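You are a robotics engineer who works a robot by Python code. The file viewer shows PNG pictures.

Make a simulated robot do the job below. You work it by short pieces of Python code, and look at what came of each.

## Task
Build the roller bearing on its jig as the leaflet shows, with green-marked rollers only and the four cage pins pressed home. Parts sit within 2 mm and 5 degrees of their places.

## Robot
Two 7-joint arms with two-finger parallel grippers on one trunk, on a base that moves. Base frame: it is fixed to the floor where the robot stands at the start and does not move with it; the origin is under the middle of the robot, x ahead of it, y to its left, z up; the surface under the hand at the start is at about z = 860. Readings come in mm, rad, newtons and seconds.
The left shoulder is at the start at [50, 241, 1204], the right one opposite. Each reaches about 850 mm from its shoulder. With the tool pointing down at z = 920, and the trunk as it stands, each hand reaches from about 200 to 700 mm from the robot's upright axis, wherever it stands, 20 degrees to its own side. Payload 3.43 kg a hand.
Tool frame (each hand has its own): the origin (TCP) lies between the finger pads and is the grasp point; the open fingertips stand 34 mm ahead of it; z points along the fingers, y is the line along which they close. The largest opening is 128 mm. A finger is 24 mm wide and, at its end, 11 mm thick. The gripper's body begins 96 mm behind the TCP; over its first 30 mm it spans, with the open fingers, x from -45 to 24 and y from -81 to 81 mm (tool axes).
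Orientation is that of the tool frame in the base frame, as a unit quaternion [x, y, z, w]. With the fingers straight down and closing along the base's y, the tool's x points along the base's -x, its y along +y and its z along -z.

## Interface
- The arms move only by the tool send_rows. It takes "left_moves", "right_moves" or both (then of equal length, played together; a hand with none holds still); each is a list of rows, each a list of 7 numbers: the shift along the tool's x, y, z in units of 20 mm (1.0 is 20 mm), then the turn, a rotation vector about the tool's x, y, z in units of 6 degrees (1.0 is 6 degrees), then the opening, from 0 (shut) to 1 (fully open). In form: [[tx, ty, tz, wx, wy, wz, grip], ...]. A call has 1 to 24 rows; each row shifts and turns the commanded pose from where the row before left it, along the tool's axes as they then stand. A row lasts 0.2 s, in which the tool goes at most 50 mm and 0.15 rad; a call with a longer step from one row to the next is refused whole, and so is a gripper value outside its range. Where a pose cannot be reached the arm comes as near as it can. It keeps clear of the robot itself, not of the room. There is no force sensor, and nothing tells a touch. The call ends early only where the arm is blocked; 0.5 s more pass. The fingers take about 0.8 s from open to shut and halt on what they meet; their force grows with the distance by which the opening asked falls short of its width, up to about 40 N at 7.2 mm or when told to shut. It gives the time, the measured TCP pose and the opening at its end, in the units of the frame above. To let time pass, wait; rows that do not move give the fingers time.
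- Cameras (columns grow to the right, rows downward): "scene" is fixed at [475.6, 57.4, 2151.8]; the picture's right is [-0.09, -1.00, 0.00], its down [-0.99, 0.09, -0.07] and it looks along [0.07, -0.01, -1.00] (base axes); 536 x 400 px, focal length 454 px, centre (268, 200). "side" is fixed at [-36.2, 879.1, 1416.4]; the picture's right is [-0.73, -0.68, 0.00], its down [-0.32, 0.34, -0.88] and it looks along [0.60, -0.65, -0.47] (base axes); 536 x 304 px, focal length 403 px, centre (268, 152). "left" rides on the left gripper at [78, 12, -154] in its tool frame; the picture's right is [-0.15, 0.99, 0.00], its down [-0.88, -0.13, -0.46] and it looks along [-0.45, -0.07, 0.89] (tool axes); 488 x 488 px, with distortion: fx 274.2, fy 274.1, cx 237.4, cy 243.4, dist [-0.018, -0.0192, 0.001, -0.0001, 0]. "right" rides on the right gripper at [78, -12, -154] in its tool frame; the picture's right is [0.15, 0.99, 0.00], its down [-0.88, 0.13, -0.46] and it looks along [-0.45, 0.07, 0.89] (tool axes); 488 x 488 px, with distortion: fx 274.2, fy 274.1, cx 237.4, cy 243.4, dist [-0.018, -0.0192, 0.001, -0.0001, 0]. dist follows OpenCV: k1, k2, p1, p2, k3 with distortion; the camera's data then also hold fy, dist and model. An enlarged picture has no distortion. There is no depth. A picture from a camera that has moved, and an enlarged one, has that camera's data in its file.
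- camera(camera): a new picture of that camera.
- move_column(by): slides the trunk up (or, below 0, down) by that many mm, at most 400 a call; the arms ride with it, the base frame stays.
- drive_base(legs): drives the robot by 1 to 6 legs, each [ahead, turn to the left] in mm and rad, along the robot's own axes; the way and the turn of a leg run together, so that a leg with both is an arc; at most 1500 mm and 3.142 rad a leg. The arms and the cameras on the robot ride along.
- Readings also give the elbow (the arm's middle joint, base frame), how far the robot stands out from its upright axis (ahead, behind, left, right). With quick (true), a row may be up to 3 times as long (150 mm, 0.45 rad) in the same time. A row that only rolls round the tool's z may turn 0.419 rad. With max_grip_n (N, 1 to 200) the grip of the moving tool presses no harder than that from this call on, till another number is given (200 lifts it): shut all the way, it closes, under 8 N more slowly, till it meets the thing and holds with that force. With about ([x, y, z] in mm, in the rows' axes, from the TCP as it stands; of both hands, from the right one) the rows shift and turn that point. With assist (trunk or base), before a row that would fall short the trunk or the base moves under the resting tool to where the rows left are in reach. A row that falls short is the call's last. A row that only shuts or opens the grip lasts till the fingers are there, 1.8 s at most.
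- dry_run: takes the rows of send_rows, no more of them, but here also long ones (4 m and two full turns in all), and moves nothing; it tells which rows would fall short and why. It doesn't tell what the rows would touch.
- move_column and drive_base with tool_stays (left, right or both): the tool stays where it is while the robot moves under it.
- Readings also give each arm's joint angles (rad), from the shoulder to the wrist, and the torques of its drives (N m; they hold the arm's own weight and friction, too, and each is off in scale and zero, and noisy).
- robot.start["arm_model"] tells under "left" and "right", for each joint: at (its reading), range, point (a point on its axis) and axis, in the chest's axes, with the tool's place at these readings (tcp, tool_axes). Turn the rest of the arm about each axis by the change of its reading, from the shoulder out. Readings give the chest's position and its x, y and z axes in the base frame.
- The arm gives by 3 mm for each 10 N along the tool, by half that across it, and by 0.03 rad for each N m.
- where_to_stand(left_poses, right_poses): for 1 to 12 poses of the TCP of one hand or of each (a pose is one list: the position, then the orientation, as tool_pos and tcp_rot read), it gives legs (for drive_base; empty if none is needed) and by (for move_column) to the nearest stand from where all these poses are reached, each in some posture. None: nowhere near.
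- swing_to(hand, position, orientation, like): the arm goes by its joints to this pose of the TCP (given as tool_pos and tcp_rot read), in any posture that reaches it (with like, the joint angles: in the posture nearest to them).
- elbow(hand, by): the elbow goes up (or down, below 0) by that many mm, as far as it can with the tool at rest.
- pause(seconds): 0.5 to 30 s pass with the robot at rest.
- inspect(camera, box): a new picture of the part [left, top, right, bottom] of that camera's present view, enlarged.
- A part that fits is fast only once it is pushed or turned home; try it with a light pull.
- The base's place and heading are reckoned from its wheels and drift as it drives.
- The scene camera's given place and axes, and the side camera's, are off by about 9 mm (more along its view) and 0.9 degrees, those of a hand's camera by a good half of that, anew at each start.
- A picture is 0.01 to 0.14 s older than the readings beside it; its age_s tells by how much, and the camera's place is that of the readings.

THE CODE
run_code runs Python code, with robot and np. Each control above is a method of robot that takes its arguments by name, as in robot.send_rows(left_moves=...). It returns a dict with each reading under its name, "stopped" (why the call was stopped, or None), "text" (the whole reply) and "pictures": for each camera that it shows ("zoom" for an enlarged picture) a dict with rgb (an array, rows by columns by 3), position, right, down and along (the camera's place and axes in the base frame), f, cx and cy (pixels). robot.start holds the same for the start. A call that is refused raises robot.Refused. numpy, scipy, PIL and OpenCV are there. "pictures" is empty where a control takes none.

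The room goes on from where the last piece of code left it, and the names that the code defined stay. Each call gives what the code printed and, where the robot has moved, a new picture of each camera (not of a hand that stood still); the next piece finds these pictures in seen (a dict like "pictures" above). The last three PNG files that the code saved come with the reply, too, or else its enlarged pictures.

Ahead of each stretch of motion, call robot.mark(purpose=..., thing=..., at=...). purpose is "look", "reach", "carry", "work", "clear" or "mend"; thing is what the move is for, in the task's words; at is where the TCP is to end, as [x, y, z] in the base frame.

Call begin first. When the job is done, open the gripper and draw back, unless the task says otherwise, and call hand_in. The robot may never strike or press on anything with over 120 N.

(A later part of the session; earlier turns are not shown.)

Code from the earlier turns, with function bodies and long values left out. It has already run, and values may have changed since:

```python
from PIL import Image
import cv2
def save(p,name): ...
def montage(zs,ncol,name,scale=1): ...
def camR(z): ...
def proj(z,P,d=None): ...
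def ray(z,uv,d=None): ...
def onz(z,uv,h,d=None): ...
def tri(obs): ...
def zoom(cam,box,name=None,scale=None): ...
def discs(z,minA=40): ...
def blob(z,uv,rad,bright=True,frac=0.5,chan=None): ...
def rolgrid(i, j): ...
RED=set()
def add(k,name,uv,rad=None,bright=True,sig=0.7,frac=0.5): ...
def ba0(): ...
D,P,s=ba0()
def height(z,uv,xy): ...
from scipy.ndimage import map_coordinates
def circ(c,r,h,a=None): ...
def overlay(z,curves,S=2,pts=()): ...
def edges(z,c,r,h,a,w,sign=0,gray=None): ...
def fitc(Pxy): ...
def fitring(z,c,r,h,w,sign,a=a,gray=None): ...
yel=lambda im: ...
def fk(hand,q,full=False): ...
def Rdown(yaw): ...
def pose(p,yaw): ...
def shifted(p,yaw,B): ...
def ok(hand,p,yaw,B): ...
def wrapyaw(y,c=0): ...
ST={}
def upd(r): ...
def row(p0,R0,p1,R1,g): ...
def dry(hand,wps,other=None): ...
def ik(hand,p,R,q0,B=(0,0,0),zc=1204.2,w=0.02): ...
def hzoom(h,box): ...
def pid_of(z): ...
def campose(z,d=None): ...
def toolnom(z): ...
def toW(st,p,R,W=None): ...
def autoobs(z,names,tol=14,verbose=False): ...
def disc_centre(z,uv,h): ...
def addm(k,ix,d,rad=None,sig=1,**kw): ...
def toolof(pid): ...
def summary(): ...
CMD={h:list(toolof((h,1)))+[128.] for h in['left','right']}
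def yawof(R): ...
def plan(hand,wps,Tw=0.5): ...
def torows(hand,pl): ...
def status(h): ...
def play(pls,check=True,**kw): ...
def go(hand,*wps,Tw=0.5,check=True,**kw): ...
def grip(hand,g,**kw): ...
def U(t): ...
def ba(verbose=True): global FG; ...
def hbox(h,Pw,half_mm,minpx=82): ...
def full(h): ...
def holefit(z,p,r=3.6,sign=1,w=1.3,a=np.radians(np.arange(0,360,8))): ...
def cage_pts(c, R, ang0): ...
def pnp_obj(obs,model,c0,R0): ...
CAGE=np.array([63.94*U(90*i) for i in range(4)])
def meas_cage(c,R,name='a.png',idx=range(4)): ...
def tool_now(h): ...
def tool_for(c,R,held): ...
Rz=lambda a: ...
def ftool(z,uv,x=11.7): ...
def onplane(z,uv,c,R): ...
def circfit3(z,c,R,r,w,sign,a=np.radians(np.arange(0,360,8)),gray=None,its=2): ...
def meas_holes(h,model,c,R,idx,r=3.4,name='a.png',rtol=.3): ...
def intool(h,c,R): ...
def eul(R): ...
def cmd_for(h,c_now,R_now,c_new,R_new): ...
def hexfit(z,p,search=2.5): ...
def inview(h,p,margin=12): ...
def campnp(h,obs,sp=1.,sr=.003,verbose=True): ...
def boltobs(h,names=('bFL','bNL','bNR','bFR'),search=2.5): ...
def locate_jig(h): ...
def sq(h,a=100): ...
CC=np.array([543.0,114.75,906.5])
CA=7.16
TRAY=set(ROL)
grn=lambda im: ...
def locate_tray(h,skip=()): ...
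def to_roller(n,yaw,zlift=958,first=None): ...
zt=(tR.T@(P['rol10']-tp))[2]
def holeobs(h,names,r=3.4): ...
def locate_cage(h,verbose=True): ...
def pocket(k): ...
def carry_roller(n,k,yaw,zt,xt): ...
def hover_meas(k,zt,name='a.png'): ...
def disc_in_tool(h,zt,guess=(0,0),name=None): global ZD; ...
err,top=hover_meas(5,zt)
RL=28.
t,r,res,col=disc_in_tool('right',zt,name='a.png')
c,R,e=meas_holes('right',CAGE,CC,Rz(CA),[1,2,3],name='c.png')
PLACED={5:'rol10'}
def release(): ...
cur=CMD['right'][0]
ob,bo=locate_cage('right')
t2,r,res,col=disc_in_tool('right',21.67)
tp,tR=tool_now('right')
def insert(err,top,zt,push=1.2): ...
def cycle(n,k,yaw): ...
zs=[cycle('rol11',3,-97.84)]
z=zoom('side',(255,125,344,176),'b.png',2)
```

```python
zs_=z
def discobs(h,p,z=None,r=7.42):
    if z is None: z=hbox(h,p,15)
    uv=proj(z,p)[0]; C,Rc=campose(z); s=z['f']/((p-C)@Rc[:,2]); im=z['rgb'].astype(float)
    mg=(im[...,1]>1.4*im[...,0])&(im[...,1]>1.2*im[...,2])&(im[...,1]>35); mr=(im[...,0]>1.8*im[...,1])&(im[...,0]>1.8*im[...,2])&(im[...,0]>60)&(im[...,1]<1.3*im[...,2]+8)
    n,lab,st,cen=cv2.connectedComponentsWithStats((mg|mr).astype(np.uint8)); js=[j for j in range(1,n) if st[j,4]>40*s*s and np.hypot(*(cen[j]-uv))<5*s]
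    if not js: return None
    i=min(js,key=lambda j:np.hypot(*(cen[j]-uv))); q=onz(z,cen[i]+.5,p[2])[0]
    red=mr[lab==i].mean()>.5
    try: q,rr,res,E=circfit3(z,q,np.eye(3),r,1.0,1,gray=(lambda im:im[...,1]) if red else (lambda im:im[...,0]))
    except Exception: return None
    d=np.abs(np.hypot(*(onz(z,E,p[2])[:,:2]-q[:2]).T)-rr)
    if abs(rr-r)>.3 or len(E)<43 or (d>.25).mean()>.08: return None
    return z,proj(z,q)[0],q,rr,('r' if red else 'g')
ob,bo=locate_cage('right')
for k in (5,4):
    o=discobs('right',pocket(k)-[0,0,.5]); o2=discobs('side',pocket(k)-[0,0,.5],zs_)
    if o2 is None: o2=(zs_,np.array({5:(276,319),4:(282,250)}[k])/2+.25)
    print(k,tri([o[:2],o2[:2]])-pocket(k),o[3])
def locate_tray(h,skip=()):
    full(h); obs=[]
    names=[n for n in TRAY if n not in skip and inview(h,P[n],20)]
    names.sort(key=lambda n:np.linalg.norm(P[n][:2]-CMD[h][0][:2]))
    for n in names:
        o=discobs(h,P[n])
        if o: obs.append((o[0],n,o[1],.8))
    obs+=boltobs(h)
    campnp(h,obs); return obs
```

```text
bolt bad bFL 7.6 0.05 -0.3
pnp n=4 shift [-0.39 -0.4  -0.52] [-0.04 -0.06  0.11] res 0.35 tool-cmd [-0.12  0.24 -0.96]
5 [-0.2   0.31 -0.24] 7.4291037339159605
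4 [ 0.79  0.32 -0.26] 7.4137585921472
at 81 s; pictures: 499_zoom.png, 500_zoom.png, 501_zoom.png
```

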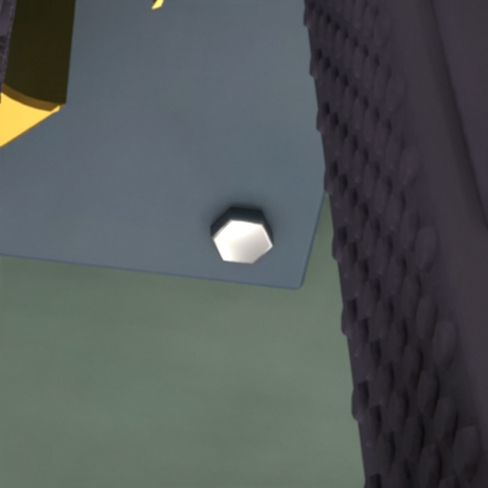

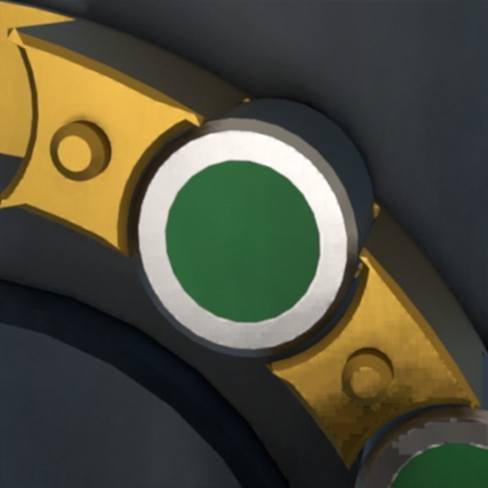

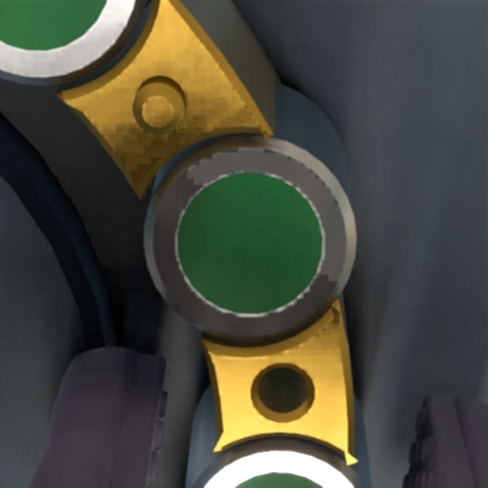

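```python
def insert(err,top,zt,push=1.0):
    cur=CMD['right'][0]; zend=CC[2]-.4+zt-push
    xy=cur[:2]+err[:2]*.85; z1=cur[2]-min(2.5,max(top[2]-RL-CC[2],0.5))
    go('right',([*xy,z1],None,None,12),([*xy,z1-6],None,None,25),([*xy,zend+4],None,None,55),([*xy,zend],None,None,20),Tw=.3)
def cycle(n,k,yaw):
    print('==',n,'->',k)
    assert (int(n[3]),int(n[4])) not in RED
    to_roller(n,yaw)
    ob=locate_tray('right'); tp,tR=tool_now('right'); m=tR.T@(P[n]-tp); zt=m[2]
    t,r,res,_=disc_in_tool('right',zt); print('pick',m,t,round(r,3))
    assert abs(t[1])<2.0 and abs(t[0])<3.5 and abs(r-7.42)<.15 and abs(zt-22)<3
    carry_roller(n,k,yaw,zt,t[0])
    err,top=hover_meas(k,zt,None)
    assert np.hypot(*err[:2])<3.0 and abs(ST['right']['g']-21.2)<.6
    insert(err,top,zt)
    ob,bo=locate_cage('right'); t2,r,res,col=disc_in_tool('right',zt); tp,tR=tool_now('right'); e=tp+tR@t2-pocket(k); print('seated',e,round(r,3),t2)
    assert np.hypot(*e[:2])<1.3 and e[2]<1.0 and abs(r-7.42)<.1 and abs(t2[0]-t[0])<.8
    PLACED[k]=n; release(); return ZD
zs=[cycle('rol21',2,-127.84),cycle('rol02',1,-157.84),cycle('rol12',0,-187.84)]
montage(zs,3,'a.png'); z=zoom('side',(255,125,344,176),'b.png',2)
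```

```text
== rol21 -> 2
right read [ 515.5 -115.   914.4] cmd [ 516.16 -112.39  915.39] diff [-0.66 -2.61 -0.99] rot [ 0.05  0.15 -0.06] open 29.2 q [ 1.92  0.8  -2.17  2.   -1.48  1.16  0.14] t 83.9
pnp n=3 shift [-0.59 -0.6  -0.52] [ 0.04  0.13 -0.34] res 5.99 tool-cmd [-0.84 -1.55 -1.02]
pick [ 1.77 -0.19 20.98] [ 1.16 -0.09 20.98] 7.406
right read [ 514.3 -111.3  914.8] cmd [ 516.16 -112.39  915.39] diff [-1.86  1.09 -0.59] rot [-0.   -0.26 -0.06] open 21.4 q [ 1.92  0.8  -2.17  2.01 -1.49  1.15  0.15] t 85.4
right read [592.9  71.4 960.2] cmd [593.02  74.43 959.98] diff [-0.12 -3.03  0.22] rot [-0.   -0.26 -0.06] open 21.4 q [ 1.85  0.19 -1.98  1.48 -1.25  1.26  0.22] t 88.1
pnp n=5 shift [-0.63  0.44  0.76] [-0.04 -0.03 -0.05] res 1.52 tool-cmd [ 0.15 -1.76  0.2 ]
holes 1 bolts 4 disc [ 1.01 -0.12 20.98] 7.4 0.018 g bottom [593.93  73.63 911.21] err [-0.43  1.9  -4.71] tilt [0.27 0.1 ]
right read [592.8  74.9 928.1] cmd [592.65  76.04 926.08] diff [ 0.15 -1.14  2.02] rot [-0.05 -0.15 -0.06] open 21.4 q [ 1.79  0.17 -2.01  1.47 -1.3   1.21  0.23] t 89.7
pnp n=4 shift [-1.14  0.11 -0.99] [-0.07 -0.05 -0.05] res 1.2 tool-cmd [-0.02 -0.77  1.64]
seated [-0.23  0.61  0.24] 7.403 [ 1.02 -0.11 20.98]
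right read [591.9  75.4 926.1] cmd [592.65  76.04 926.08] diff [-0.75 -0.64  0.02] rot [-0.05 -0.15 -0.06] open 29.6 q [ 1.79  0.17 -2.01  1.47 -1.3   1.21  0.23] t 90.5
== rol02 -> 1
right read [ 422.2 -142.5  915.8] cmd [ 423.2  -142.08  915.39] diff [-1.   -0.42  0.41] rot [-0.09 -0.13 -0.15] open 29.6 q [ 1.87  1.1  -2.14  2.35 -1.68  1.27  0.79] t 93.8
pnp n=8 shift [-0.71  0.03 -0.08] [ 0.19 -0.05  0.1 ] res 8.61 tool-cmd [-0.63  0.09 -0.07]
pick [ 0.51  0.35 21.93] [ 0.49  0.37 21.93] 7.458
right read [ 422.1 -142.6  915.7] cmd [ 423.2  -142.08  915.39] diff [-1.1  -0.52  0.31] rot [-0.09 -0.13 -0.15] open 21.2 q [ 1.88  1.1  -2.14  2.35 -1.68  1.27  0.79] t 94.3
right read [567.7  53.  960. ] cmd [566.78  55.07 960.93] diff [ 0.92 -2.07 -0.93] rot [-0.07  0.34 -0.01] open 21.3 q [ 1.81  0.3  -1.9   1.63 -1.34  1.31  0.82] t 97.2
bolt bad bNR 0.5 0.15 0.12
pnp n=4 shift [-0.79  0.74  0.69] [-0.02  0.02  0.03] res 1.54 tool-cmd [ 0.89 -1.51 -0.27]
holes 1 bolts 3 disc [ 0.54 -0.01 21.93] 7.456 0.017 g bottom [567.95  53.77 910.73] err [-0.83  1.76 -4.23] tilt [-0.25  0.  ]
right read [566.9  55.2 928.5] cmd [566.07  56.57 927.03] diff [ 0.83 -1.37  1.47] rot [-0.07  0.34 -0.01] open 21.3 q [ 1.76  0.28 -1.94  1.62 -1.4   1.26  0.83] t 98.8
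bolt bad bNR 0.4 0.23 0.0
pnp n=3 shift [-1.05  0.33 -1.2 ] [-0.01 -0.06 -0.07] res 1.47 tool-cmd [ 0.63 -1.58  0.56]
seated [ 0.02 -0.35 -0.84] 7.457 [ 0.53 -0.01 21.93]
right read [567.1  56.4 925.8] cmd [566.07  56.57 927.03] diff [ 1.03 -0.17 -1.23] rot [ 0.11  0.02 -0.01] open 29.0 q [ 1.76  0.28 -1.94  1.62 -1.4   1.25  0.83] t 99.6
== rol12 -> 0
right read [ 467.7 -148.2  914.6] cmd [ 466.82 -148.09  915.39] diff [ 0.88 -0.11 -0.79] rot [-0.11  0.12 -0.18] open 29.0 q [ 1.93  1.02 -2.16  2.19 -1.58  1.23  1.2 ] t 102.6
pnp n=7 shift [-1.39  0.75 -0.4 ] [-0.22  0.19  0.09] res 13.01 tool-cmd [-0.24 -0.63 -0.28]
pick [ 0.24 -0.77 21.72] [ 0.38 -0.5  21.72] 7.411
right read [ 467.7 -148.1  914.6] cmd [ 466.82 -148.09  915.39] diff [ 0.88 -0.01 -0.79] rot [-0.11  0.12 -0.18] open 21.0 q [ 1.93  1.02 -2.16  2.19 -1.58  1.23  1.2 ] t 103.2
right read [532.7  52.7 960.6] cmd [533.86  51.16 960.72] diff [-1.16  1.54 -0.12] rot [-0.22  0.13 -0.18] open 21.2 q [ 1.87  0.33 -1.94  1.78 -1.34  1.26  1.45] t 106.1
pnp n=5 shift [-0.1  -0.14  0.03] [ 0.03 -0.07 -0.04] res 1.53 tool-cmd [-0.72  1.13 -0.13]
holes 1 bolts 4 disc [ 0.33 -0.06 21.72] 7.412 0.018 g bottom [533.47  52.19 910.87] err [ 0.81 -0.79 -4.37] tilt [-0.01 -0.13]
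right read [534.1  50.2 929.6] cmd [534.55  50.49 926.82] diff [-0.45 -0.29  2.78] rot [-0.22  0.13 -0.31] open 21.2 q [ 1.81  0.32 -1.98  1.76 -1.4   1.22  1.45] t 107.7
pnp n=4 shift [-0.3   0.43 -0.56] [ 0.02 -0.01  0.02] res 1.17 tool-cmd [ 0.34 -0.15  1.52]
seated [ 0.89 -1.1   0.12] 7.411 [ 0.31 -0.06 21.72]
Traceback (most recent call last):
  File "code47", line 20, in <module>
    zs=[cycle('rol21',2,-127.84),cycle('rol02',1,-157.84),cycle('rol12',0,-187.84)]
                                                          ~~~~~^^^^^^^^^^^^^^^^^^^
  File "code47", line 18, in cycle
    assert np.hypot(*e[:2])<1.3 and e[2]<1.0 and abs(r-7.42)<.1 and abs(t2[0]-t[0])<.8
           ^^^^^^^^^^^^^^^^^^^^^^^^^^^^^^^^^^^^^^^^^^^^^^^^^^^^^^^^^^^^^^^^^^^^^^^^^^^
AssertionError
at 108 s; pictures: scene, right, side, 612_zoom.png, 613_zoom.png, 614_zoom.png
```

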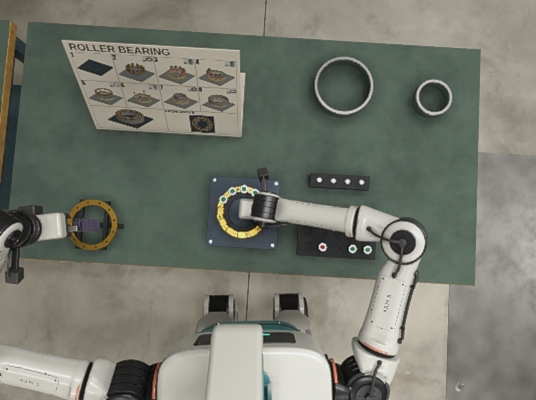

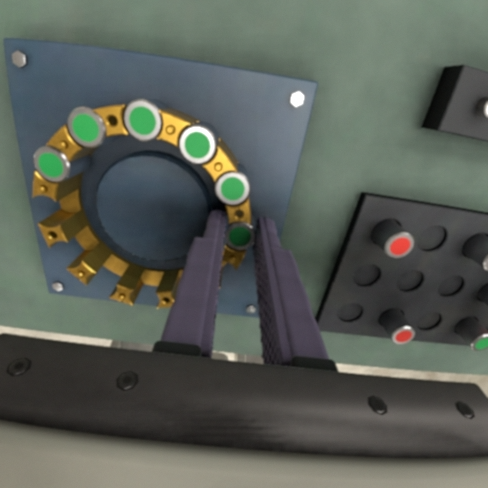

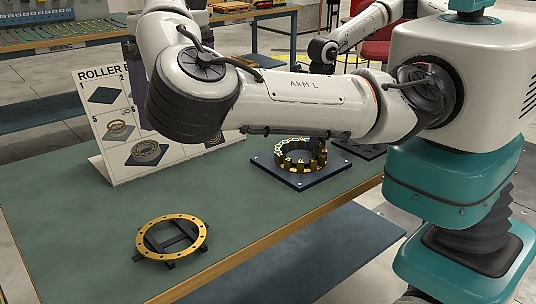

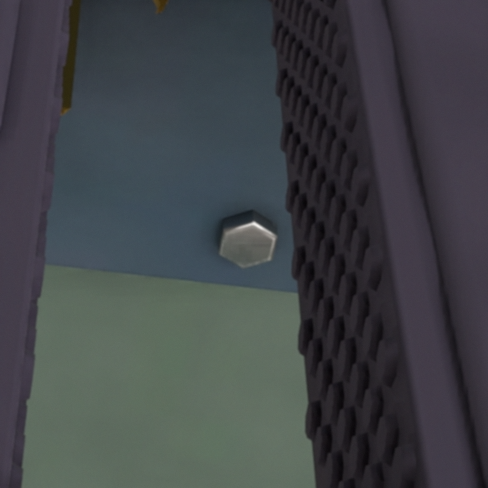

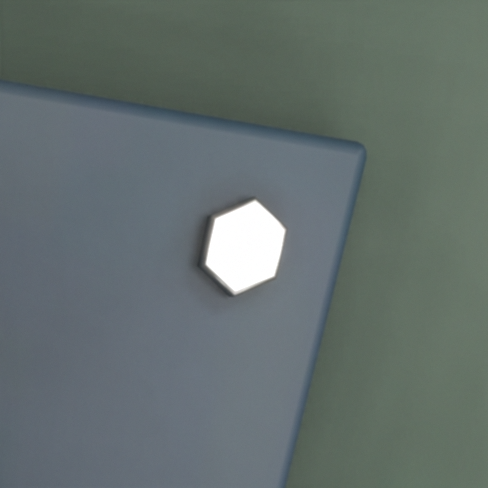

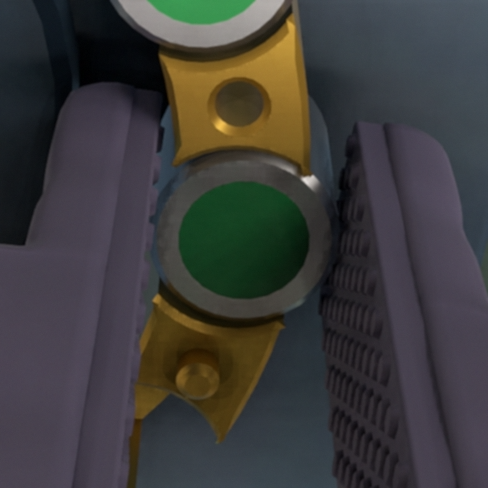

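```python
def radial_fit(z,p,radii,search=1.8,R=np.eye(3),step=.15,zs=None):
    """centre of concentric circles (either contrast) near p"""
    g=cv2.GaussianBlur(z['rgb'].astype(float).mean(2),(0,0),.8); a=np.radians(np.arange(0,360,10)); d=np.c_[np.cos(a),np.sin(a),0*a]@R.T
    zs=zs or [0]*len(radii)
    def sc(offs):
        S=0
        for r,dz in zip(radii,zs):
            def samp(rr):
                Q=(p+dz*R[:,2]+offs[:,None,:]+rr*d[None]).reshape(-1,3); uv=proj(z,Q); return map_coordinates(g,[uv[:,1]-.5,uv[:,0]-.5],order=1,mode='nearest').reshape(len(offs),-1)
            S=S+np.sqrt(np.minimum(np.abs(samp(r+.17)-samp(r-.17)),60)).mean(1)
        return S/len(radii)
    gr=np.arange(-search,search+.01,step); o=np.array([(x,y,0) for x in gr for y in gr])@R.T; s=sc(o); b=o[np.argmax(s)]
    gr=np.arange(-.2,.201,.025); o=b+np.array([(x,y,0) for x in gr for y in gr])@R.T; s=sc(o); w=np.clip(s-s.max()*.97,0,None)
    return p+(o*w[:,None]).sum(0)/w.sum(),s.max()
def hidden(z,p,rad):
    uv=proj(z,p)[0]; C,Rc=campose(z); s=z['f']/((p-C)@Rc[:,2]); u,v=int(uv[0]),int(uv[1]); w=int(rad*s); pa=z['rgb'][max(v-w,0):v+w,max(u-w,0):u+w].astype(int)
    return ((pa[...,2]>pa[...,1]+3)&(pa[...,0]>pa[...,1])).mean()>.02
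full('right'); bo=boltobs('right'); campnp('right',bo); ims=[]; obs=[]
for i in range(4):
    p=P['k%d'%i]; z=hbox('right',p,15); q,s=radial_fit(z,p,[3.4,2.7],zs=[0,-.7]); print(i,q-p,round(s,2),hidden(z,p,4.5)); ims.append(overlay(z,[circ(q,3.4,q[2])[::5]],1)); obs.append((z,i,proj(z,q)[0]))
montage(ims,4,'a.png',.8)
c,R,e=pnp_obj(obs,CAGE,CC,Rz(CA)); print(c,eul(R),e)
z=zoom('side',(255,125,344,176),'b.png',2)
```

```text
pnp n=4 shift [-0.27  0.4  -0.59] [ 0.03 -0.01  0.02] res 1.62 tool-cmd [ 0.36 -0.16  1.49]
0 [ 0.43 -0.04  0.  ] 6.01 False
1 [ 0.18 -0.15  0.  ] 5.12 False
2 [ 0.31 -0.32  0.  ] 4.65 False
3 [ 0.56 -0.25  0.  ] 4.18 False
[543.46 114.49 906.67] [0.01 0.04 7.31] 0.23972743294973498
at 108 s; pictures: a.png, b.png
```

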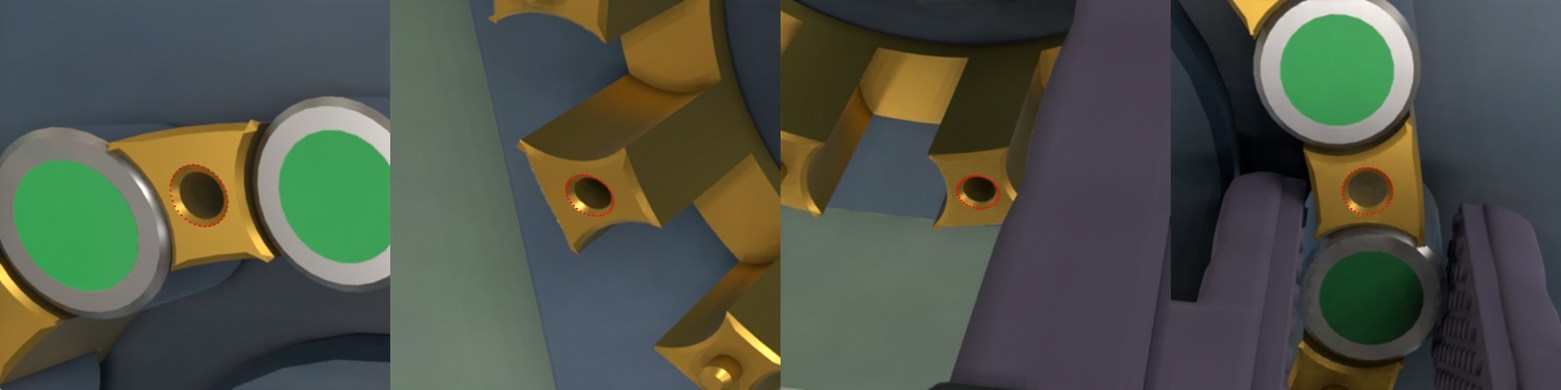

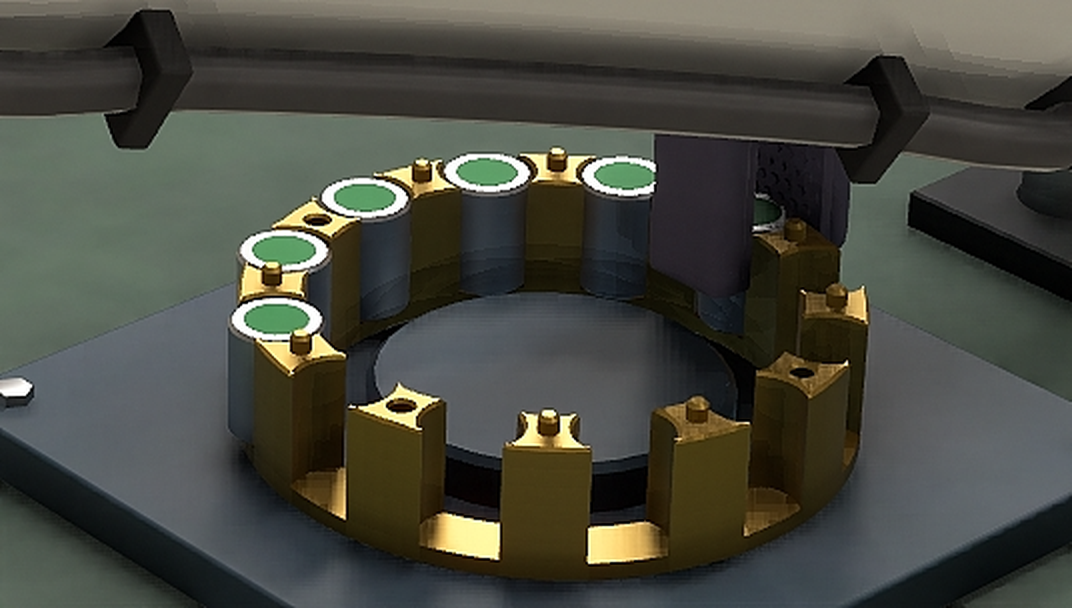

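```python
PLACED[0]='rol12'; release()
CC=np.array([543.3,114.55,906.55]); CA=7.25
for i in range(4): P['k%d'%i]=CC+63.94*U(CA+90*i)
def holeobs(h,names,radii=(3.4,2.7),zs=(0,-.7)):
    out=[]
    for n in names:
        if not inview(h,P[n]): continue
        p=P[n]; z=hbox(h,p,15)
        if hidden(z,p,4.5): continue
        q,s=radial_fit(z,p,list(radii),search=2.4,zs=list(zs))
        if s>3.6: out.append((z,n,proj(z,q)[0],.8))
    return out
def cycle(n,k,yaw):
    print('==',n,'->',k)
    assert (int(n[3]),int(n[4])) not in RED
    to_roller(n,yaw)
    ob=locate_tray('right'); tp,tR=tool_now('right'); m=tR.T@(P[n]-tp); zt=m[2]
    t,r,res,_=disc_in_tool('right',zt); print('pick',m,t,round(r,3))
    assert abs(t[1])<2.2 and abs(t[0])<3.5 and abs(r-7.42)<.15 and abs(zt-22)<3
    carry_roller(n,k,yaw,zt,t[0])
    err,top=hover_meas(k,zt,None)
    assert np.hypot(*err[:2])<3.0 and abs(ST['right']['g']-21.2)<.6
    insert(err,top,zt)
    ob,bo=locate_cage('right'); t2,r,res,col=disc_in_tool('right',zt); tp,tR=tool_now('right'); e=tp+tR@t2-pocket(k); print('seated',e,round(r,3),t2)
    assert np.hypot(*e[:2])<1.4 and e[2]<1.2 and abs(r-7.42)<.1 and abs(t2[0]-t[0])<.8
    PLACED[k]=n; release(); return ZD
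zs=[cycle('rol22',6,-187.84),cycle('rol23',7,-157.84),cycle('rol03',8,-127.84)]
montage(zs,3,'a.png'); z=zoom('side',(255,125,344,176),'b.png',2)
```

```text
right read [535.8  50.3 927.1] cmd [534.55  50.49 926.82] diff [ 1.25 -0.19  0.28] rot [-0.22  0.13 -0.31] open 29.5 q [ 1.81  0.31 -1.99  1.76 -1.4   1.2   1.45] t 108.6
== rol22 -> 6
right read [ 512.4 -153.6  914.6] cmd [ 510.46 -154.02  915.39] diff [ 1.94  0.42 -0.79] rot [-0.01 -0.11 -0.07] open 29.5 q [ 1.86  0.95 -2.11  2.01 -1.54  1.23  1.1 ] t 111.2
pnp n=5 shift [-0.96  0.21  0.01] [ 0.13  0.13 -0.06] res 4.52 tool-cmd [ 1.26  0.42 -0.76]
pick [-1.16  0.65 21.24] [-1.16  0.95 21.24] 7.423
right read [ 512.4 -153.5  914.8] cmd [ 510.46 -154.02  915.39] diff [ 1.94  0.52 -0.59] rot [-0.01 -0.11 -0.07] open 21.0 q [ 1.86  0.95 -2.11  2.01 -1.54  1.23  1.1 ] t 112.0
right read [552.8 176.8 960.8] cmd [553.03 177.45 960.29] diff [-0.23 -0.65  0.51] rot [-0.01 -0.11 -0.18] open 21.0 q [ 1.8  -0.07 -1.88  1.37 -1.27  1.31  1.45] t 115.3
bolt bad bFL 7.7 0.05 -0.31
bolt bad bNL 1.1 0.25 0.23
pnp n=5 shift [-0.6   0.04  0.37] [-0.03 -0.06 -0.03] res 1.1 tool-cmd [ 0.82 -0.34  1.36]
holes 3 bolts 2 disc [-0.87 -0.13 21.24] 7.453 0.025 g bottom [553.16 177.42 912.41] err [-1.23  0.48 -5.86] tilt [0.18 0.08]
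right read [552.7 177.4 927.9] cmd [551.98 177.86 926.39] diff [ 0.72 -0.46  1.51] rot [-0.01 -0.11 -0.07] open 21.0 q [ 1.76 -0.08 -1.94  1.37 -1.3   1.25  1.46] t 116.9
bolt bad bFL 7.6 0.05 -0.32
bolt bad bNL 1.1 0.13 -0.2
pnp n=4 shift [-0.97 -0.15 -0.06] [-0.01 -0.01 -0.04] res 0.22 tool-cmd [ 0.73 -0.59  1.21]
seated [-0.02 -0.39 -0.2 ] 7.455 [-0.87 -0.12 21.24]
right read [552.6 177.3 926.2] cmd [551.98 177.86 926.39] diff [ 0.62 -0.56 -0.19] rot [-0.01 -0.11 -0.07] open 29.2 q [ 1.76 -0.08 -1.94  1.37 -1.3   1.24  1.46] t 117.6
== rol23 -> 7
right read [ 505.3 -195.1  915.2] cmd [ 504.76 -195.67  915.39] diff [ 0.54  0.57 -0.19] rot [ 0.    0.   -0.01] open 29.2 q [ 1.85  1.08 -2.1   2.01 -1.57  1.26  0.45] t 121.1
pnp n=4 shift [-1.55 -1.82  0.8 ] [ 0.17  0.   -0.16] res 8.0 tool-cmd [-0.33 -1.03 -0.36]
pick [ 0.67 -0.75 21.63] [ 0.67 -1.47 21.63] 7.414
right read [ 505.4 -195.1  915.3] cmd [ 504.76 -195.67  915.39] diff [ 0.64  0.57 -0.09] rot [-0.11 -0.02 -0.01] open 21.3 q [ 1.85  1.08 -2.1   2.01 -1.57  1.26  0.45] t 121.7
right read [518.7 172.2 959.4] cmd [518.58 173.2  960.68] diff [ 0.12 -1.   -1.28] rot [-0.11 -0.02 -0.01] open 21.3 q [ 1.83 -0.03 -1.88  1.53 -1.29  1.28  1.04] t 125.1
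bolt bad bNR 1.0 0.23 0.07
pnp n=6 shift [-0.33 -0.44  0.33] [ 0.14  0.05 -0.08] res 1.31 tool-cmd [ 0.65 -0.19 -1.37]
Traceback (most recent call last):
  File "code49", line 28, in <module>
    zs=[cycle('rol22',6,-187.84),cycle('rol23',7,-157.84),cycle('rol03',8,-127.84)]
                                 ~~~~~^^^^^^^^^^^^^^^^^^^
  File "code49", line 22, in cycle
    err,top=hover_meas(k,zt,None)
            ~~~~~~~~~~^^^^^^^^^^^
  File "code41", line 25, in hover_meas
    ob,bo=locate_cage('right'); t,r,res,col=disc_in_tool('right',zt,name=name); tp,tR=tool_now('right')
                                            ~~~~~~~~~~~~^^^^^^^^^^^^^^^^^^^^^^
  File "code42", line 7, in disc_in_tool
    i=min([j for j in range(1,n) if st[j,4]>3000],key=lambda j:np.hypot(*(cen[j]-u0)))
ValueError: min() iterable argument is empty
at 125 s; pictures: scene, right, side, 685_zoom.png, 686_zoom.png, 687_zoom.png
```

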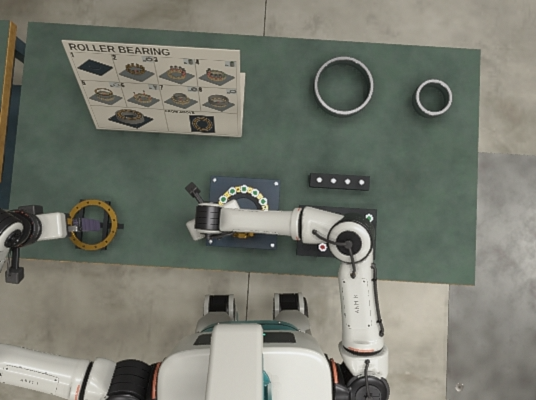

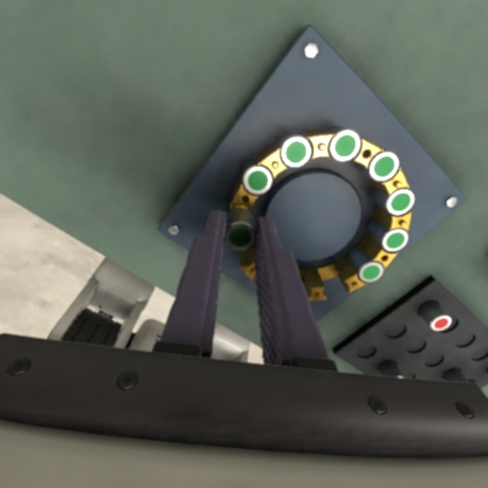

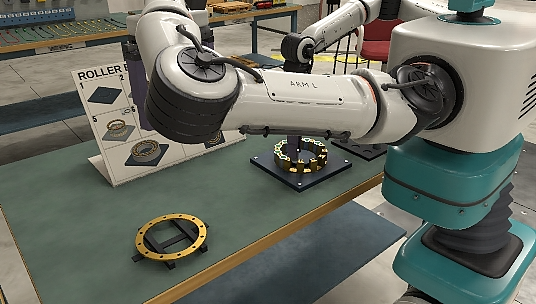

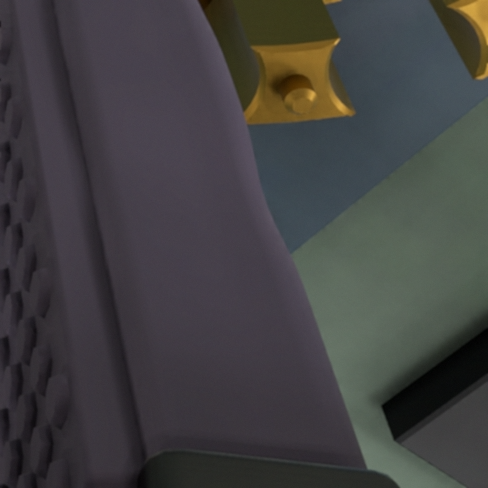

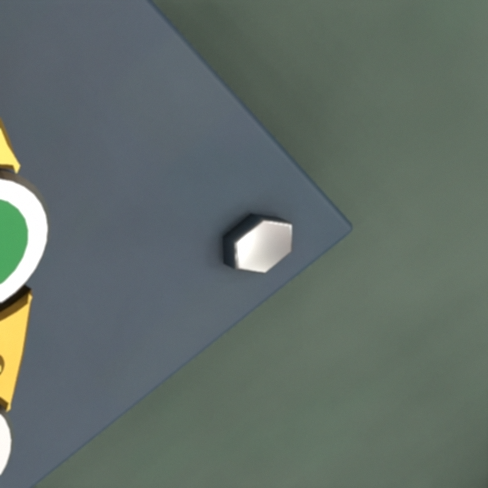

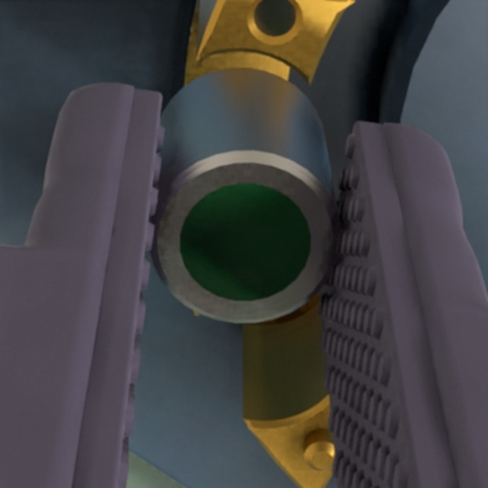

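```python
def disc_in_tool(h,zt,guess=(0,0),name=None):
    global ZD
    tp,tR=tool_now(h); p=tp+tR@[guess[0],guess[1],zt]; z=hbox(h,p,15); ZD=z; Rp=tR@np.diag([1,-1,-1])
    im=cv2.GaussianBlur(z['rgb'].astype(float),(0,0),1.5); m=(im[...,1]>1.4*im[...,0])&(im[...,1]>1.2*im[...,2])&(im[...,1]>10)
    n,lab,st,cen=cv2.connectedComponentsWithStats(m.astype(np.uint8)); u0=proj(z,p)[0]
    i=min([j for j in range(1,n) if st[j,4]>3000],key=lambda j:np.hypot(*(cen[j]-u0)))
    q=p+Rp@onplane(z,cen[i]+.5,p,Rp)[0]
    q,r,res,E=circfit3(z,q,Rp,7.4,1.0,1,gray=lambda im:im[...,0])
    if name: Image.fromarray(overlay(z,[q+np.array([Rp@(r*U(t)) for t in range(0,360,10)])],1)).save(name)
    return tR.T@(q-tp),r,res,'g'
zt=21.63; k=7
err,top=hover_meas(k,zt,None); assert np.hypot(*err[:2])<3
insert(err,top,zt)
ob,bo=locate_cage('right'); t2,r,res,col=disc_in_tool('right',zt); tp,tR=tool_now('right'); e=tp+tR@t2-pocket(k); print('seated',e,round(r,3),t2)
assert np.hypot(*e[:2])<1.4 and e[2]<1.2
PLACED[7]='rol23'; release()
zs=[ZD,cycle('rol03',8,-127.84),cycle('rol24',9,-97.84)]
montage(zs,3,'a.png'); z=zoom('side',(255,125,344,176),'b.png',2)
```

```text
bolt bad bNR 1.1 0.2 0.0
pnp n=6 shift [-0.39 -0.4   0.29] [ 0.14  0.03 -0.08] res 1.29 tool-cmd [ 0.64 -0.16 -1.43]
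holes 3 bolts 3 disc [ 0.15  0.12 21.63] 7.425 0.023 g bottom [519.42 173.06 909.63] err [-0.34  0.67 -3.08] tilt [0.03 0.09]
right read [517.7 172.9 928.1] cmd [518.29 173.76 926.78] diff [-0.59 -0.86  1.32] rot [ 0.02 -0.11 -0.01] open 21.3 q [ 1.78 -0.04 -1.92  1.53 -1.34  1.23  1.05] t 126.7
bolt bad bNR 0.7 0.22 0.14
pnp n=5 shift [-0.8   0.29  0.09] [ 0.12  0.03 -0.08] res 1.8 tool-cmd [ 0.24 -0.25  1.15]
seated [-0.36 -0.19 -0.25] 7.43 [ 0.13  0.1  21.63]
right read [517.4 173.6 926.5] cmd [518.29 173.76 926.78] diff [-0.89 -0.16 -0.28] rot [-0.11 -0.02 -0.01] open 29.2 q [ 1.77 -0.05 -1.92  1.52 -1.34  1.23  1.05] t 127.5
== rol03 -> 8
right read [ 417.3 -183.   914.8] cmd [ 417.53 -183.73  915.39] diff [-0.23  0.73 -0.59] rot [-0.1  -0.05 -0.21] open 29.2 q [ 1.89  1.27 -2.14  2.34 -1.69  1.32  0.1 ] t 131.0
pnp n=5 shift [-0.35 -0.19  0.28] [0.04 0.07 0.12] res 0.4 tool-cmd [ 0.95  0.85 -0.56]
pick [-1.29 -0.28 21.43] [-1.3  -0.28 21.43] 7.441
right read [ 417.1 -183.   914.8] cmd [ 417.53 -183.73  915.39] diff [-0.43  0.73 -0.59] rot [ 0.    0.   -0.21] open 21.0 q [ 1.89  1.27 -2.14  2.34 -1.69  1.32  0.1 ] t 132.1
right read [492.8 155.6 961.8] cmd [493.78 154.54 960.48] diff [-0.98  1.06  1.32] rot [ 0.    0.   -0.21] open 21.0 q [ 1.81  0.05 -1.83  1.68 -1.36  1.31  0.61] t 135.6
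pnp n=7 shift [-0.43 -0.28 -0.52] [ 0.02 -0.14  0.02] res 1.18 tool-cmd [-0.29  0.68 -0.21]
holes 3 bolts 4 disc [-1.27  0.01 21.43] 7.451 0.018 g bottom [492.79 154.24 910.84] err [-0.05 -0.54 -4.29] tilt [0.09 0.03]
right read [493.2 154.9 926.8] cmd [493.74 154.08 926.58] diff [-0.54  0.82  0.22] rot [ 0.1   0.05 -0.11] open 21.0 q [ 1.77  0.03 -1.89  1.68 -1.4   1.24  0.62] t 137.2
pnp n=7 shift [-0.22 -0.25  0.18] [ 0.06  0.06 -0.01] res 1.13 tool-cmd [0.06 0.45 0.5 ]
seated [ 0.29 -0.15 -0.91] 7.449 [-1.27  0.   21.43]
right read [494.4 155.4 926.2] cmd [493.74 154.08 926.58] diff [ 0.66  1.32 -0.38] rot [ 0.05 -0.1  -0.11] open 29.4 q [ 1.76  0.03 -1.9   1.68 -1.4   1.24  0.62] t 138.0
== rol24 -> 9
right read [ 498.6 -237.5  914.5] cmd [ 499.05 -237.28  915.39] diff [-0.45 -0.22 -0.89] rot [-0.09 -0.08 -0.35] open 29.4 q [ 1.86  1.2  -2.08  1.99 -1.57  1.31 -0.72] t 141.5
pnp n=4 shift [0.92 0.17 1.  ] [-0.    0.02 -0.01] res 0.48 tool-cmd [ 0.75 -0.29 -0.06]
pick [ 0.18 -0.78 21.94] [ 0.16 -0.79 21.94] 7.402
right read [ 498.6 -237.5  914.5] cmd [ 499.05 -237.28  915.39] diff [-0.45 -0.22 -0.89] rot [ 0.    0.   -0.03] open 21.5 q [ 1.86  1.2  -2.08  1.99 -1.57  1.31 -0.73] t 143.2
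right read [481.1 121.7 960.1] cmd [480.22 122.97 960.99] diff [ 0.88 -1.27 -0.89] rot [ 0.08 -0.09 -0.03] open 21.5 q [ 1.82  0.15 -1.85  1.82 -1.39  1.28  0.12] t 146.7
bolt bad bNR 0.6 0.21 -0.06
pnp n=6 shift [ 0.25 -0.85 -0.54] [-0.    0.08 -0.02] res 0.53 tool-cmd [ 1.59 -0.83 -2.08]
holes 3 bolts 3 disc [-0.14  0.03 21.94] 7.426 0.018 g bottom [481.78 122.13 908.97] err [-1.84  1.04 -2.42] tilt [-0.04  0.16]
right read [479.  123.5 928. ] cmd [478.66 123.85 927.09] diff [ 0.34 -0.35  0.91] rot [-0.17 -0.15 -0.03] open 21.5 q [ 1.76  0.13 -1.9   1.81 -1.45  1.24  0.14] t 148.4
bolt bad bNR 0.9 0.33 0.21
pnp n=6 shift [ 0.07 -0.73 -0.82] [-0.02  0.05  0.09] res 0.47 tool-cmd [ 0.73 -0.36  0.45]
seated [-0.5   0.15 -0.95] 7.427 [-0.15  0.04 21.94]
right read [477.4 124.5 926.2] cmd [478.66 123.85 927.09] diff [-1.26  0.65 -0.89] rot [-0.17 -0.15 -0.03] open 29.2 q [ 1.76  0.13 -1.9   1.81 -1.45  1.24  0.15] t 149.2
at 149 s; pictures: scene, right, side, a.png, b.png
```

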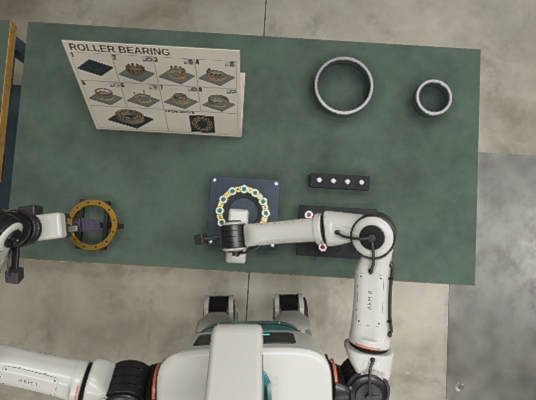

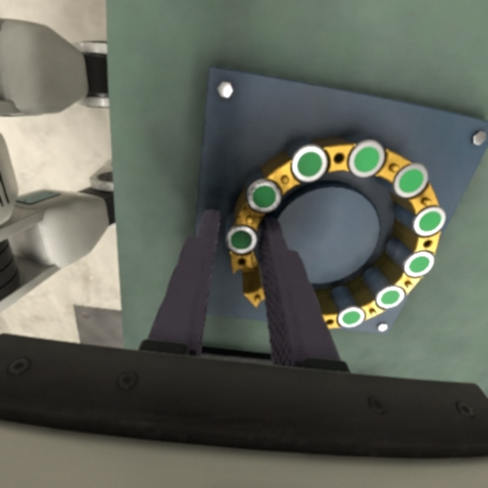

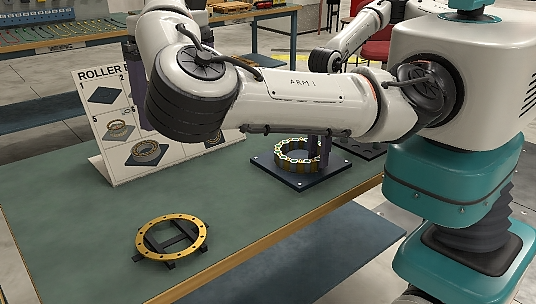

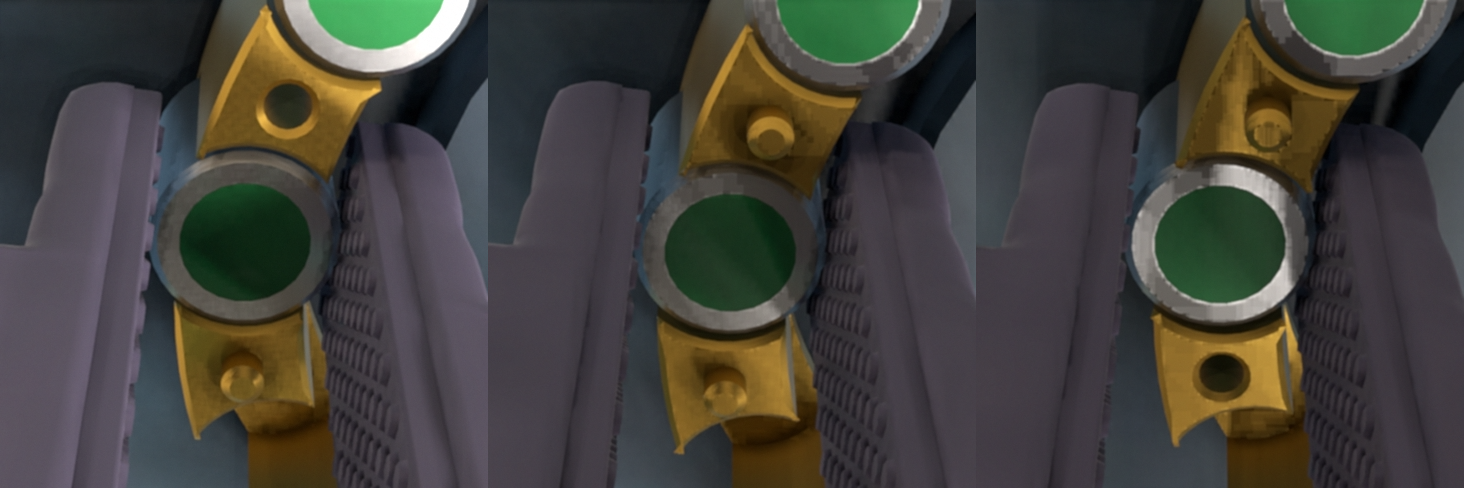

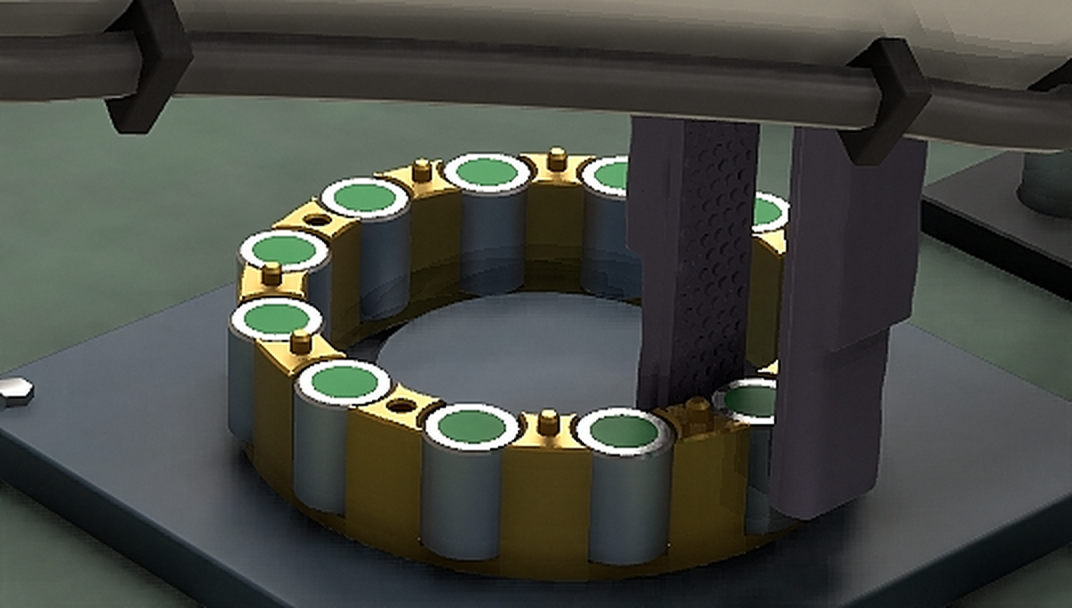

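```python
zs=[cycle('rol04',10,-67.84),cycle('rol14',11,-37.84)]
montage(zs,2,'a.png'); z=zoom('side',(255,125,344,176),'b.png',2); print(PLACED,TRAY)
```

```text
== rol04 -> 10
right read [ 410.8 -224.6  916.7] cmd [ 411.8  -225.35  915.39] diff [-1.    0.75  1.31] rot [-0.06 -0.1   0.01] open 29.2 q [ 1.84  1.44 -2.06  2.32 -1.7   1.38 -1.13] t 152.9
pnp n=3 shift [-0.58 -0.96 -0.24] [-0.06  0.05 -0.01] res 0.22 tool-cmd [-0.51 -0.24  0.61]
pick [ 0.03  0.57 22.6 ] [ 0.02  0.56 22.6 ] 7.444
right read [ 410.7 -224.6  916.7] cmd [ 411.8  -225.35  915.39] diff [-1.1   0.75  1.31] rot [-0.06 -0.1   0.01] open 21.3 q [ 1.84  1.44 -2.06  2.32 -1.7   1.39 -1.13] t 153.4
right read [485.7  91.5 959.5] cmd [484.41  90.44 961.65] diff [ 1.29  1.06 -2.15] rot [-0.06 -0.1   0.01] open 21.3 q [ 1.83  0.25 -1.86  1.89 -1.4   1.29 -0.44] t 156.9
bolt bad bFR 0.6 0.25 -0.06
pnp n=5 shift [-0.27 -0.65  0.91] [-0.03 -0.02  0.02] res 0.62 tool-cmd [ 0.83  1.09 -1.34]
holes 2 bolts 3 disc [-0.05  0.06 22.6 ] 7.445 0.015 g bottom [485.3   91.6  909.71] err [-1.18 -1.26 -3.16] tilt [-0.02  0.11]
right read [483.8  87.9 928.2] cmd [483.4   89.36 927.75] diff [ 0.4  -1.46  0.45] rot [ 0.29 -0.19  0.01] open 21.3 q [ 1.77  0.25 -1.91  1.89 -1.47  1.24 -0.42] t 158.4
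bolt bad bFR 0.3 0.29 -0.09
pnp n=4 shift [-0.08  0.19  0.85] [-0.06  0.01 -0.12] res 3.46 tool-cmd [ 0.07 -0.17  1.54]
seated [-0.55 -1.05  0.14] 7.443 [-0.05  0.08 22.6 ]
right read [483.4  87.4 928.4] cmd [483.4   89.36 927.75] diff [-0.   -1.96  0.65] rot [ 0.25 -0.03  0.01] open 28.9 q [ 1.77  0.25 -1.91  1.89 -1.47  1.24 -0.42] t 159.2
== rol14 -> 11
right read [ 454.  -231.5  914.6] cmd [ 455.43 -231.34  915.39] diff [-1.43 -0.16 -0.79] rot [-0.04 -0.11 -0.08] open 28.9 q [ 1.89  1.32 -2.11  2.17 -1.63  1.34 -1.7 ] t 162.4
pnp n=3 shift [0.01 0.06 0.31] [ 0.01 -0.01  0.01] res 0.1 tool-cmd [-0.91  0.54 -0.52]
pick [-1.03  0.17 21.5 ] [-1.04  0.18 21.5 ] 7.447
right read [ 454.1 -231.5  914.6] cmd [ 455.43 -231.34  915.39] diff [-1.33 -0.16 -0.79] rot [-0.04 -0.11 -0.08] open 21.1 q [ 1.89  1.32 -2.11  2.17 -1.63  1.34 -1.7 ] t 163.2
right read [504.  64. 960.] cmd [503.52  64.87 960.55] diff [ 0.48 -0.87 -0.55] rot [-0.04 -0.11 -0.08] open 21.1 q [ 1.84  0.33 -1.87  1.87 -1.38  1.3  -1.06] t 166.4
pnp n=7 shift [-0.14  0.85 -0.36] [-0.19  0.11 -0.18] res 2.77 tool-cmd [ 0.33 -0.07 -0.45]
holes 3 bolts 4 disc [-1.18  0.05 21.5 ] 7.46 0.018 g bottom [504.66  63.8  910.6 ] err [-0.51  0.19 -4.05] tilt [-0.17 -0.34]
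right read [503.6  64.8 926.2] cmd [503.09  65.03 926.65] diff [ 0.51 -0.23 -0.45] rot [-0.36  0.   -0.23] open 21.1 q [ 1.78  0.31 -1.92  1.86 -1.45  1.25 -1.03] t 168.0
bolt bad bNR 7.6 0.04 -0.33
pnp n=6 shift [ 0.76  0.37 -0.07] [-0.14  0.14 -0.17] res 2.49 tool-cmd [ 0.72  0.12 -0.11]
seated [ 0.91  0.17 -1.51] 7.53 [-1.49  0.16 21.5 ]
Traceback (most recent call last):
  File "code51", line 2, in <module>
    zs=[cycle('rol04',10,-67.84),cycle('rol14',11,-37.84)]
                                 ~~~~~^^^^^^^^^^^^^^^^^^^
  File "code49", line 26, in cycle
    assert np.hypot(*e[:2])<1.4 and e[2]<1.2 and abs(r-7.42)<.1 and abs(t2[0]-t[0])<.8
           ^^^^^^^^^^^^^^^^^^^^^^^^^^^^^^^^^^^^^^^^^^^^^^^^^^^^^^^^^^^^^^^^^^^^^^^^^^^
AssertionError
at 168 s; pictures: scene, right, side, 844_zoom.png, 845_zoom.png, 846_zoom.png
```

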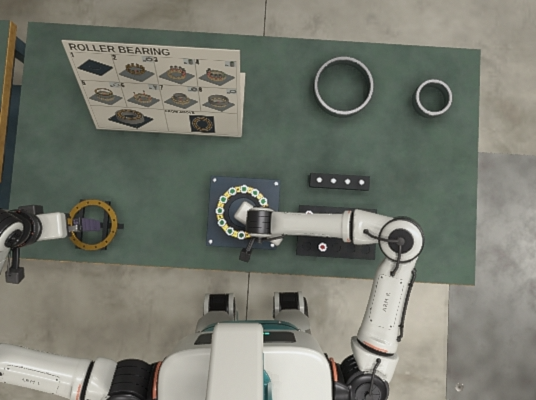

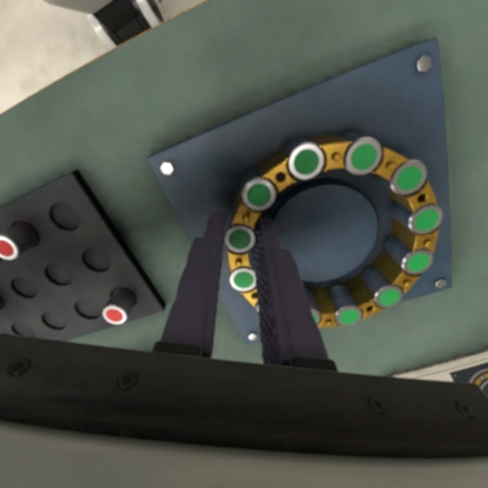

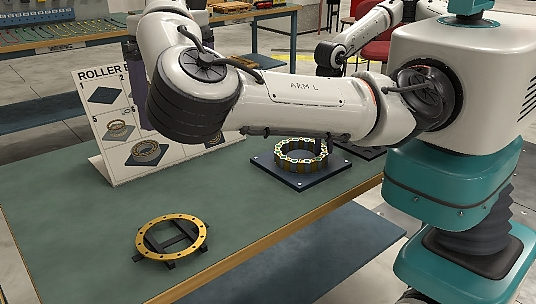

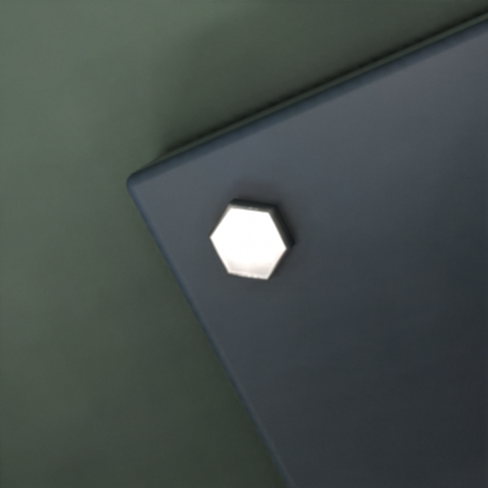

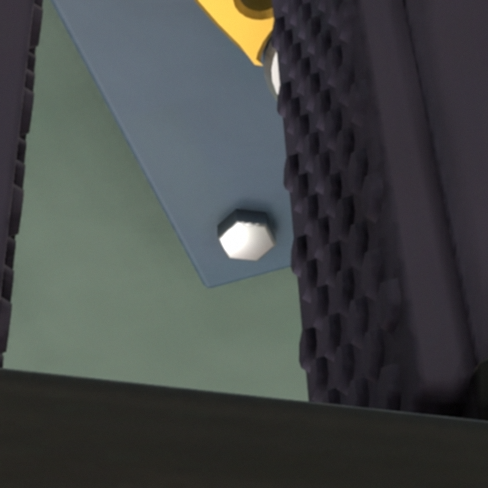

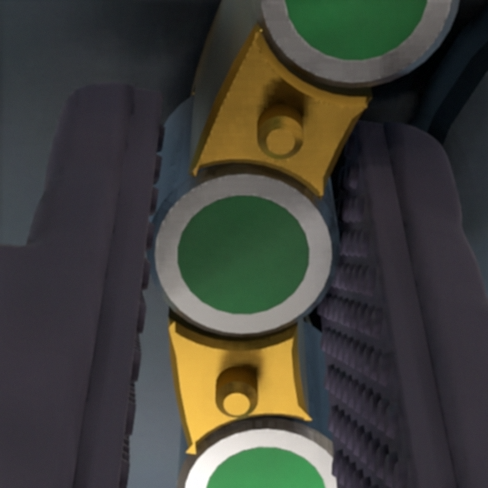

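```python
PLACED[11]='rol14'; release()
VC=np.mean([P['v%d'%i] for i in range(12)],0); print(VC)
cur=CMD['right'][0]; p3=P['pin3']
plr=plan('right',[([cur[0],cur[1],975],None,None,130),([p3[0],p3[1],965],-52.8,24,200)],.45)
pll=plan('left',[([VC[0],VC[1],1000],60,90,150),([VC[0],VC[1],VC[2]+34+20],82.2,78,120)],.5)
robot.mark(purpose='reach',thing='cage cover',at=[VC[0],VC[1],VC[2]+27])
play({'right':plr,'left':pll})
full('left'); ims=[]
VN=['v%d'%i for i in range(12)]
for n in VN:
    if not inview('left',P[n]): continue
    z=hbox('left',P[n],15); ims.append(overlay(z,[circ(P[n],3.6,P[n][2])[::5]],1))
montage(ims,4,'a.png',.7)
z=zoom('scene',(200,170,290,255),'b.png',2)
```

```text
right read [501.5  67.  925.4] cmd [503.09  65.03 926.65] diff [-1.59  1.97 -1.25] rot [ 0.22 -0.07 -0.33] open 29.0 q [ 1.78  0.31 -1.92  1.87 -1.46  1.24 -1.03] t 168.9
[541.51 543.4  878.25]
right read [ 603.1 -229.7  966.2] cmd [ 602.45 -227.35  965.  ] diff [ 0.65 -2.35  1.2 ] rot [0.15 0.05 0.23] open 24.0 q [ 1.85  0.92 -1.98  1.57 -1.4   1.39 -1.68] t 171.9
left read [542.7 545.3 932.1] cmd [541.51 543.4  932.25] diff [ 1.19  1.9  -0.15] rot [0.   0.   0.26] open 77.9 q [ 1.83  1.41 -1.98  1.82  1.58 -1.42  1.9 ] t 171.9
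at 172 s; pictures: scene, right, left, side, a.png, b.png
```

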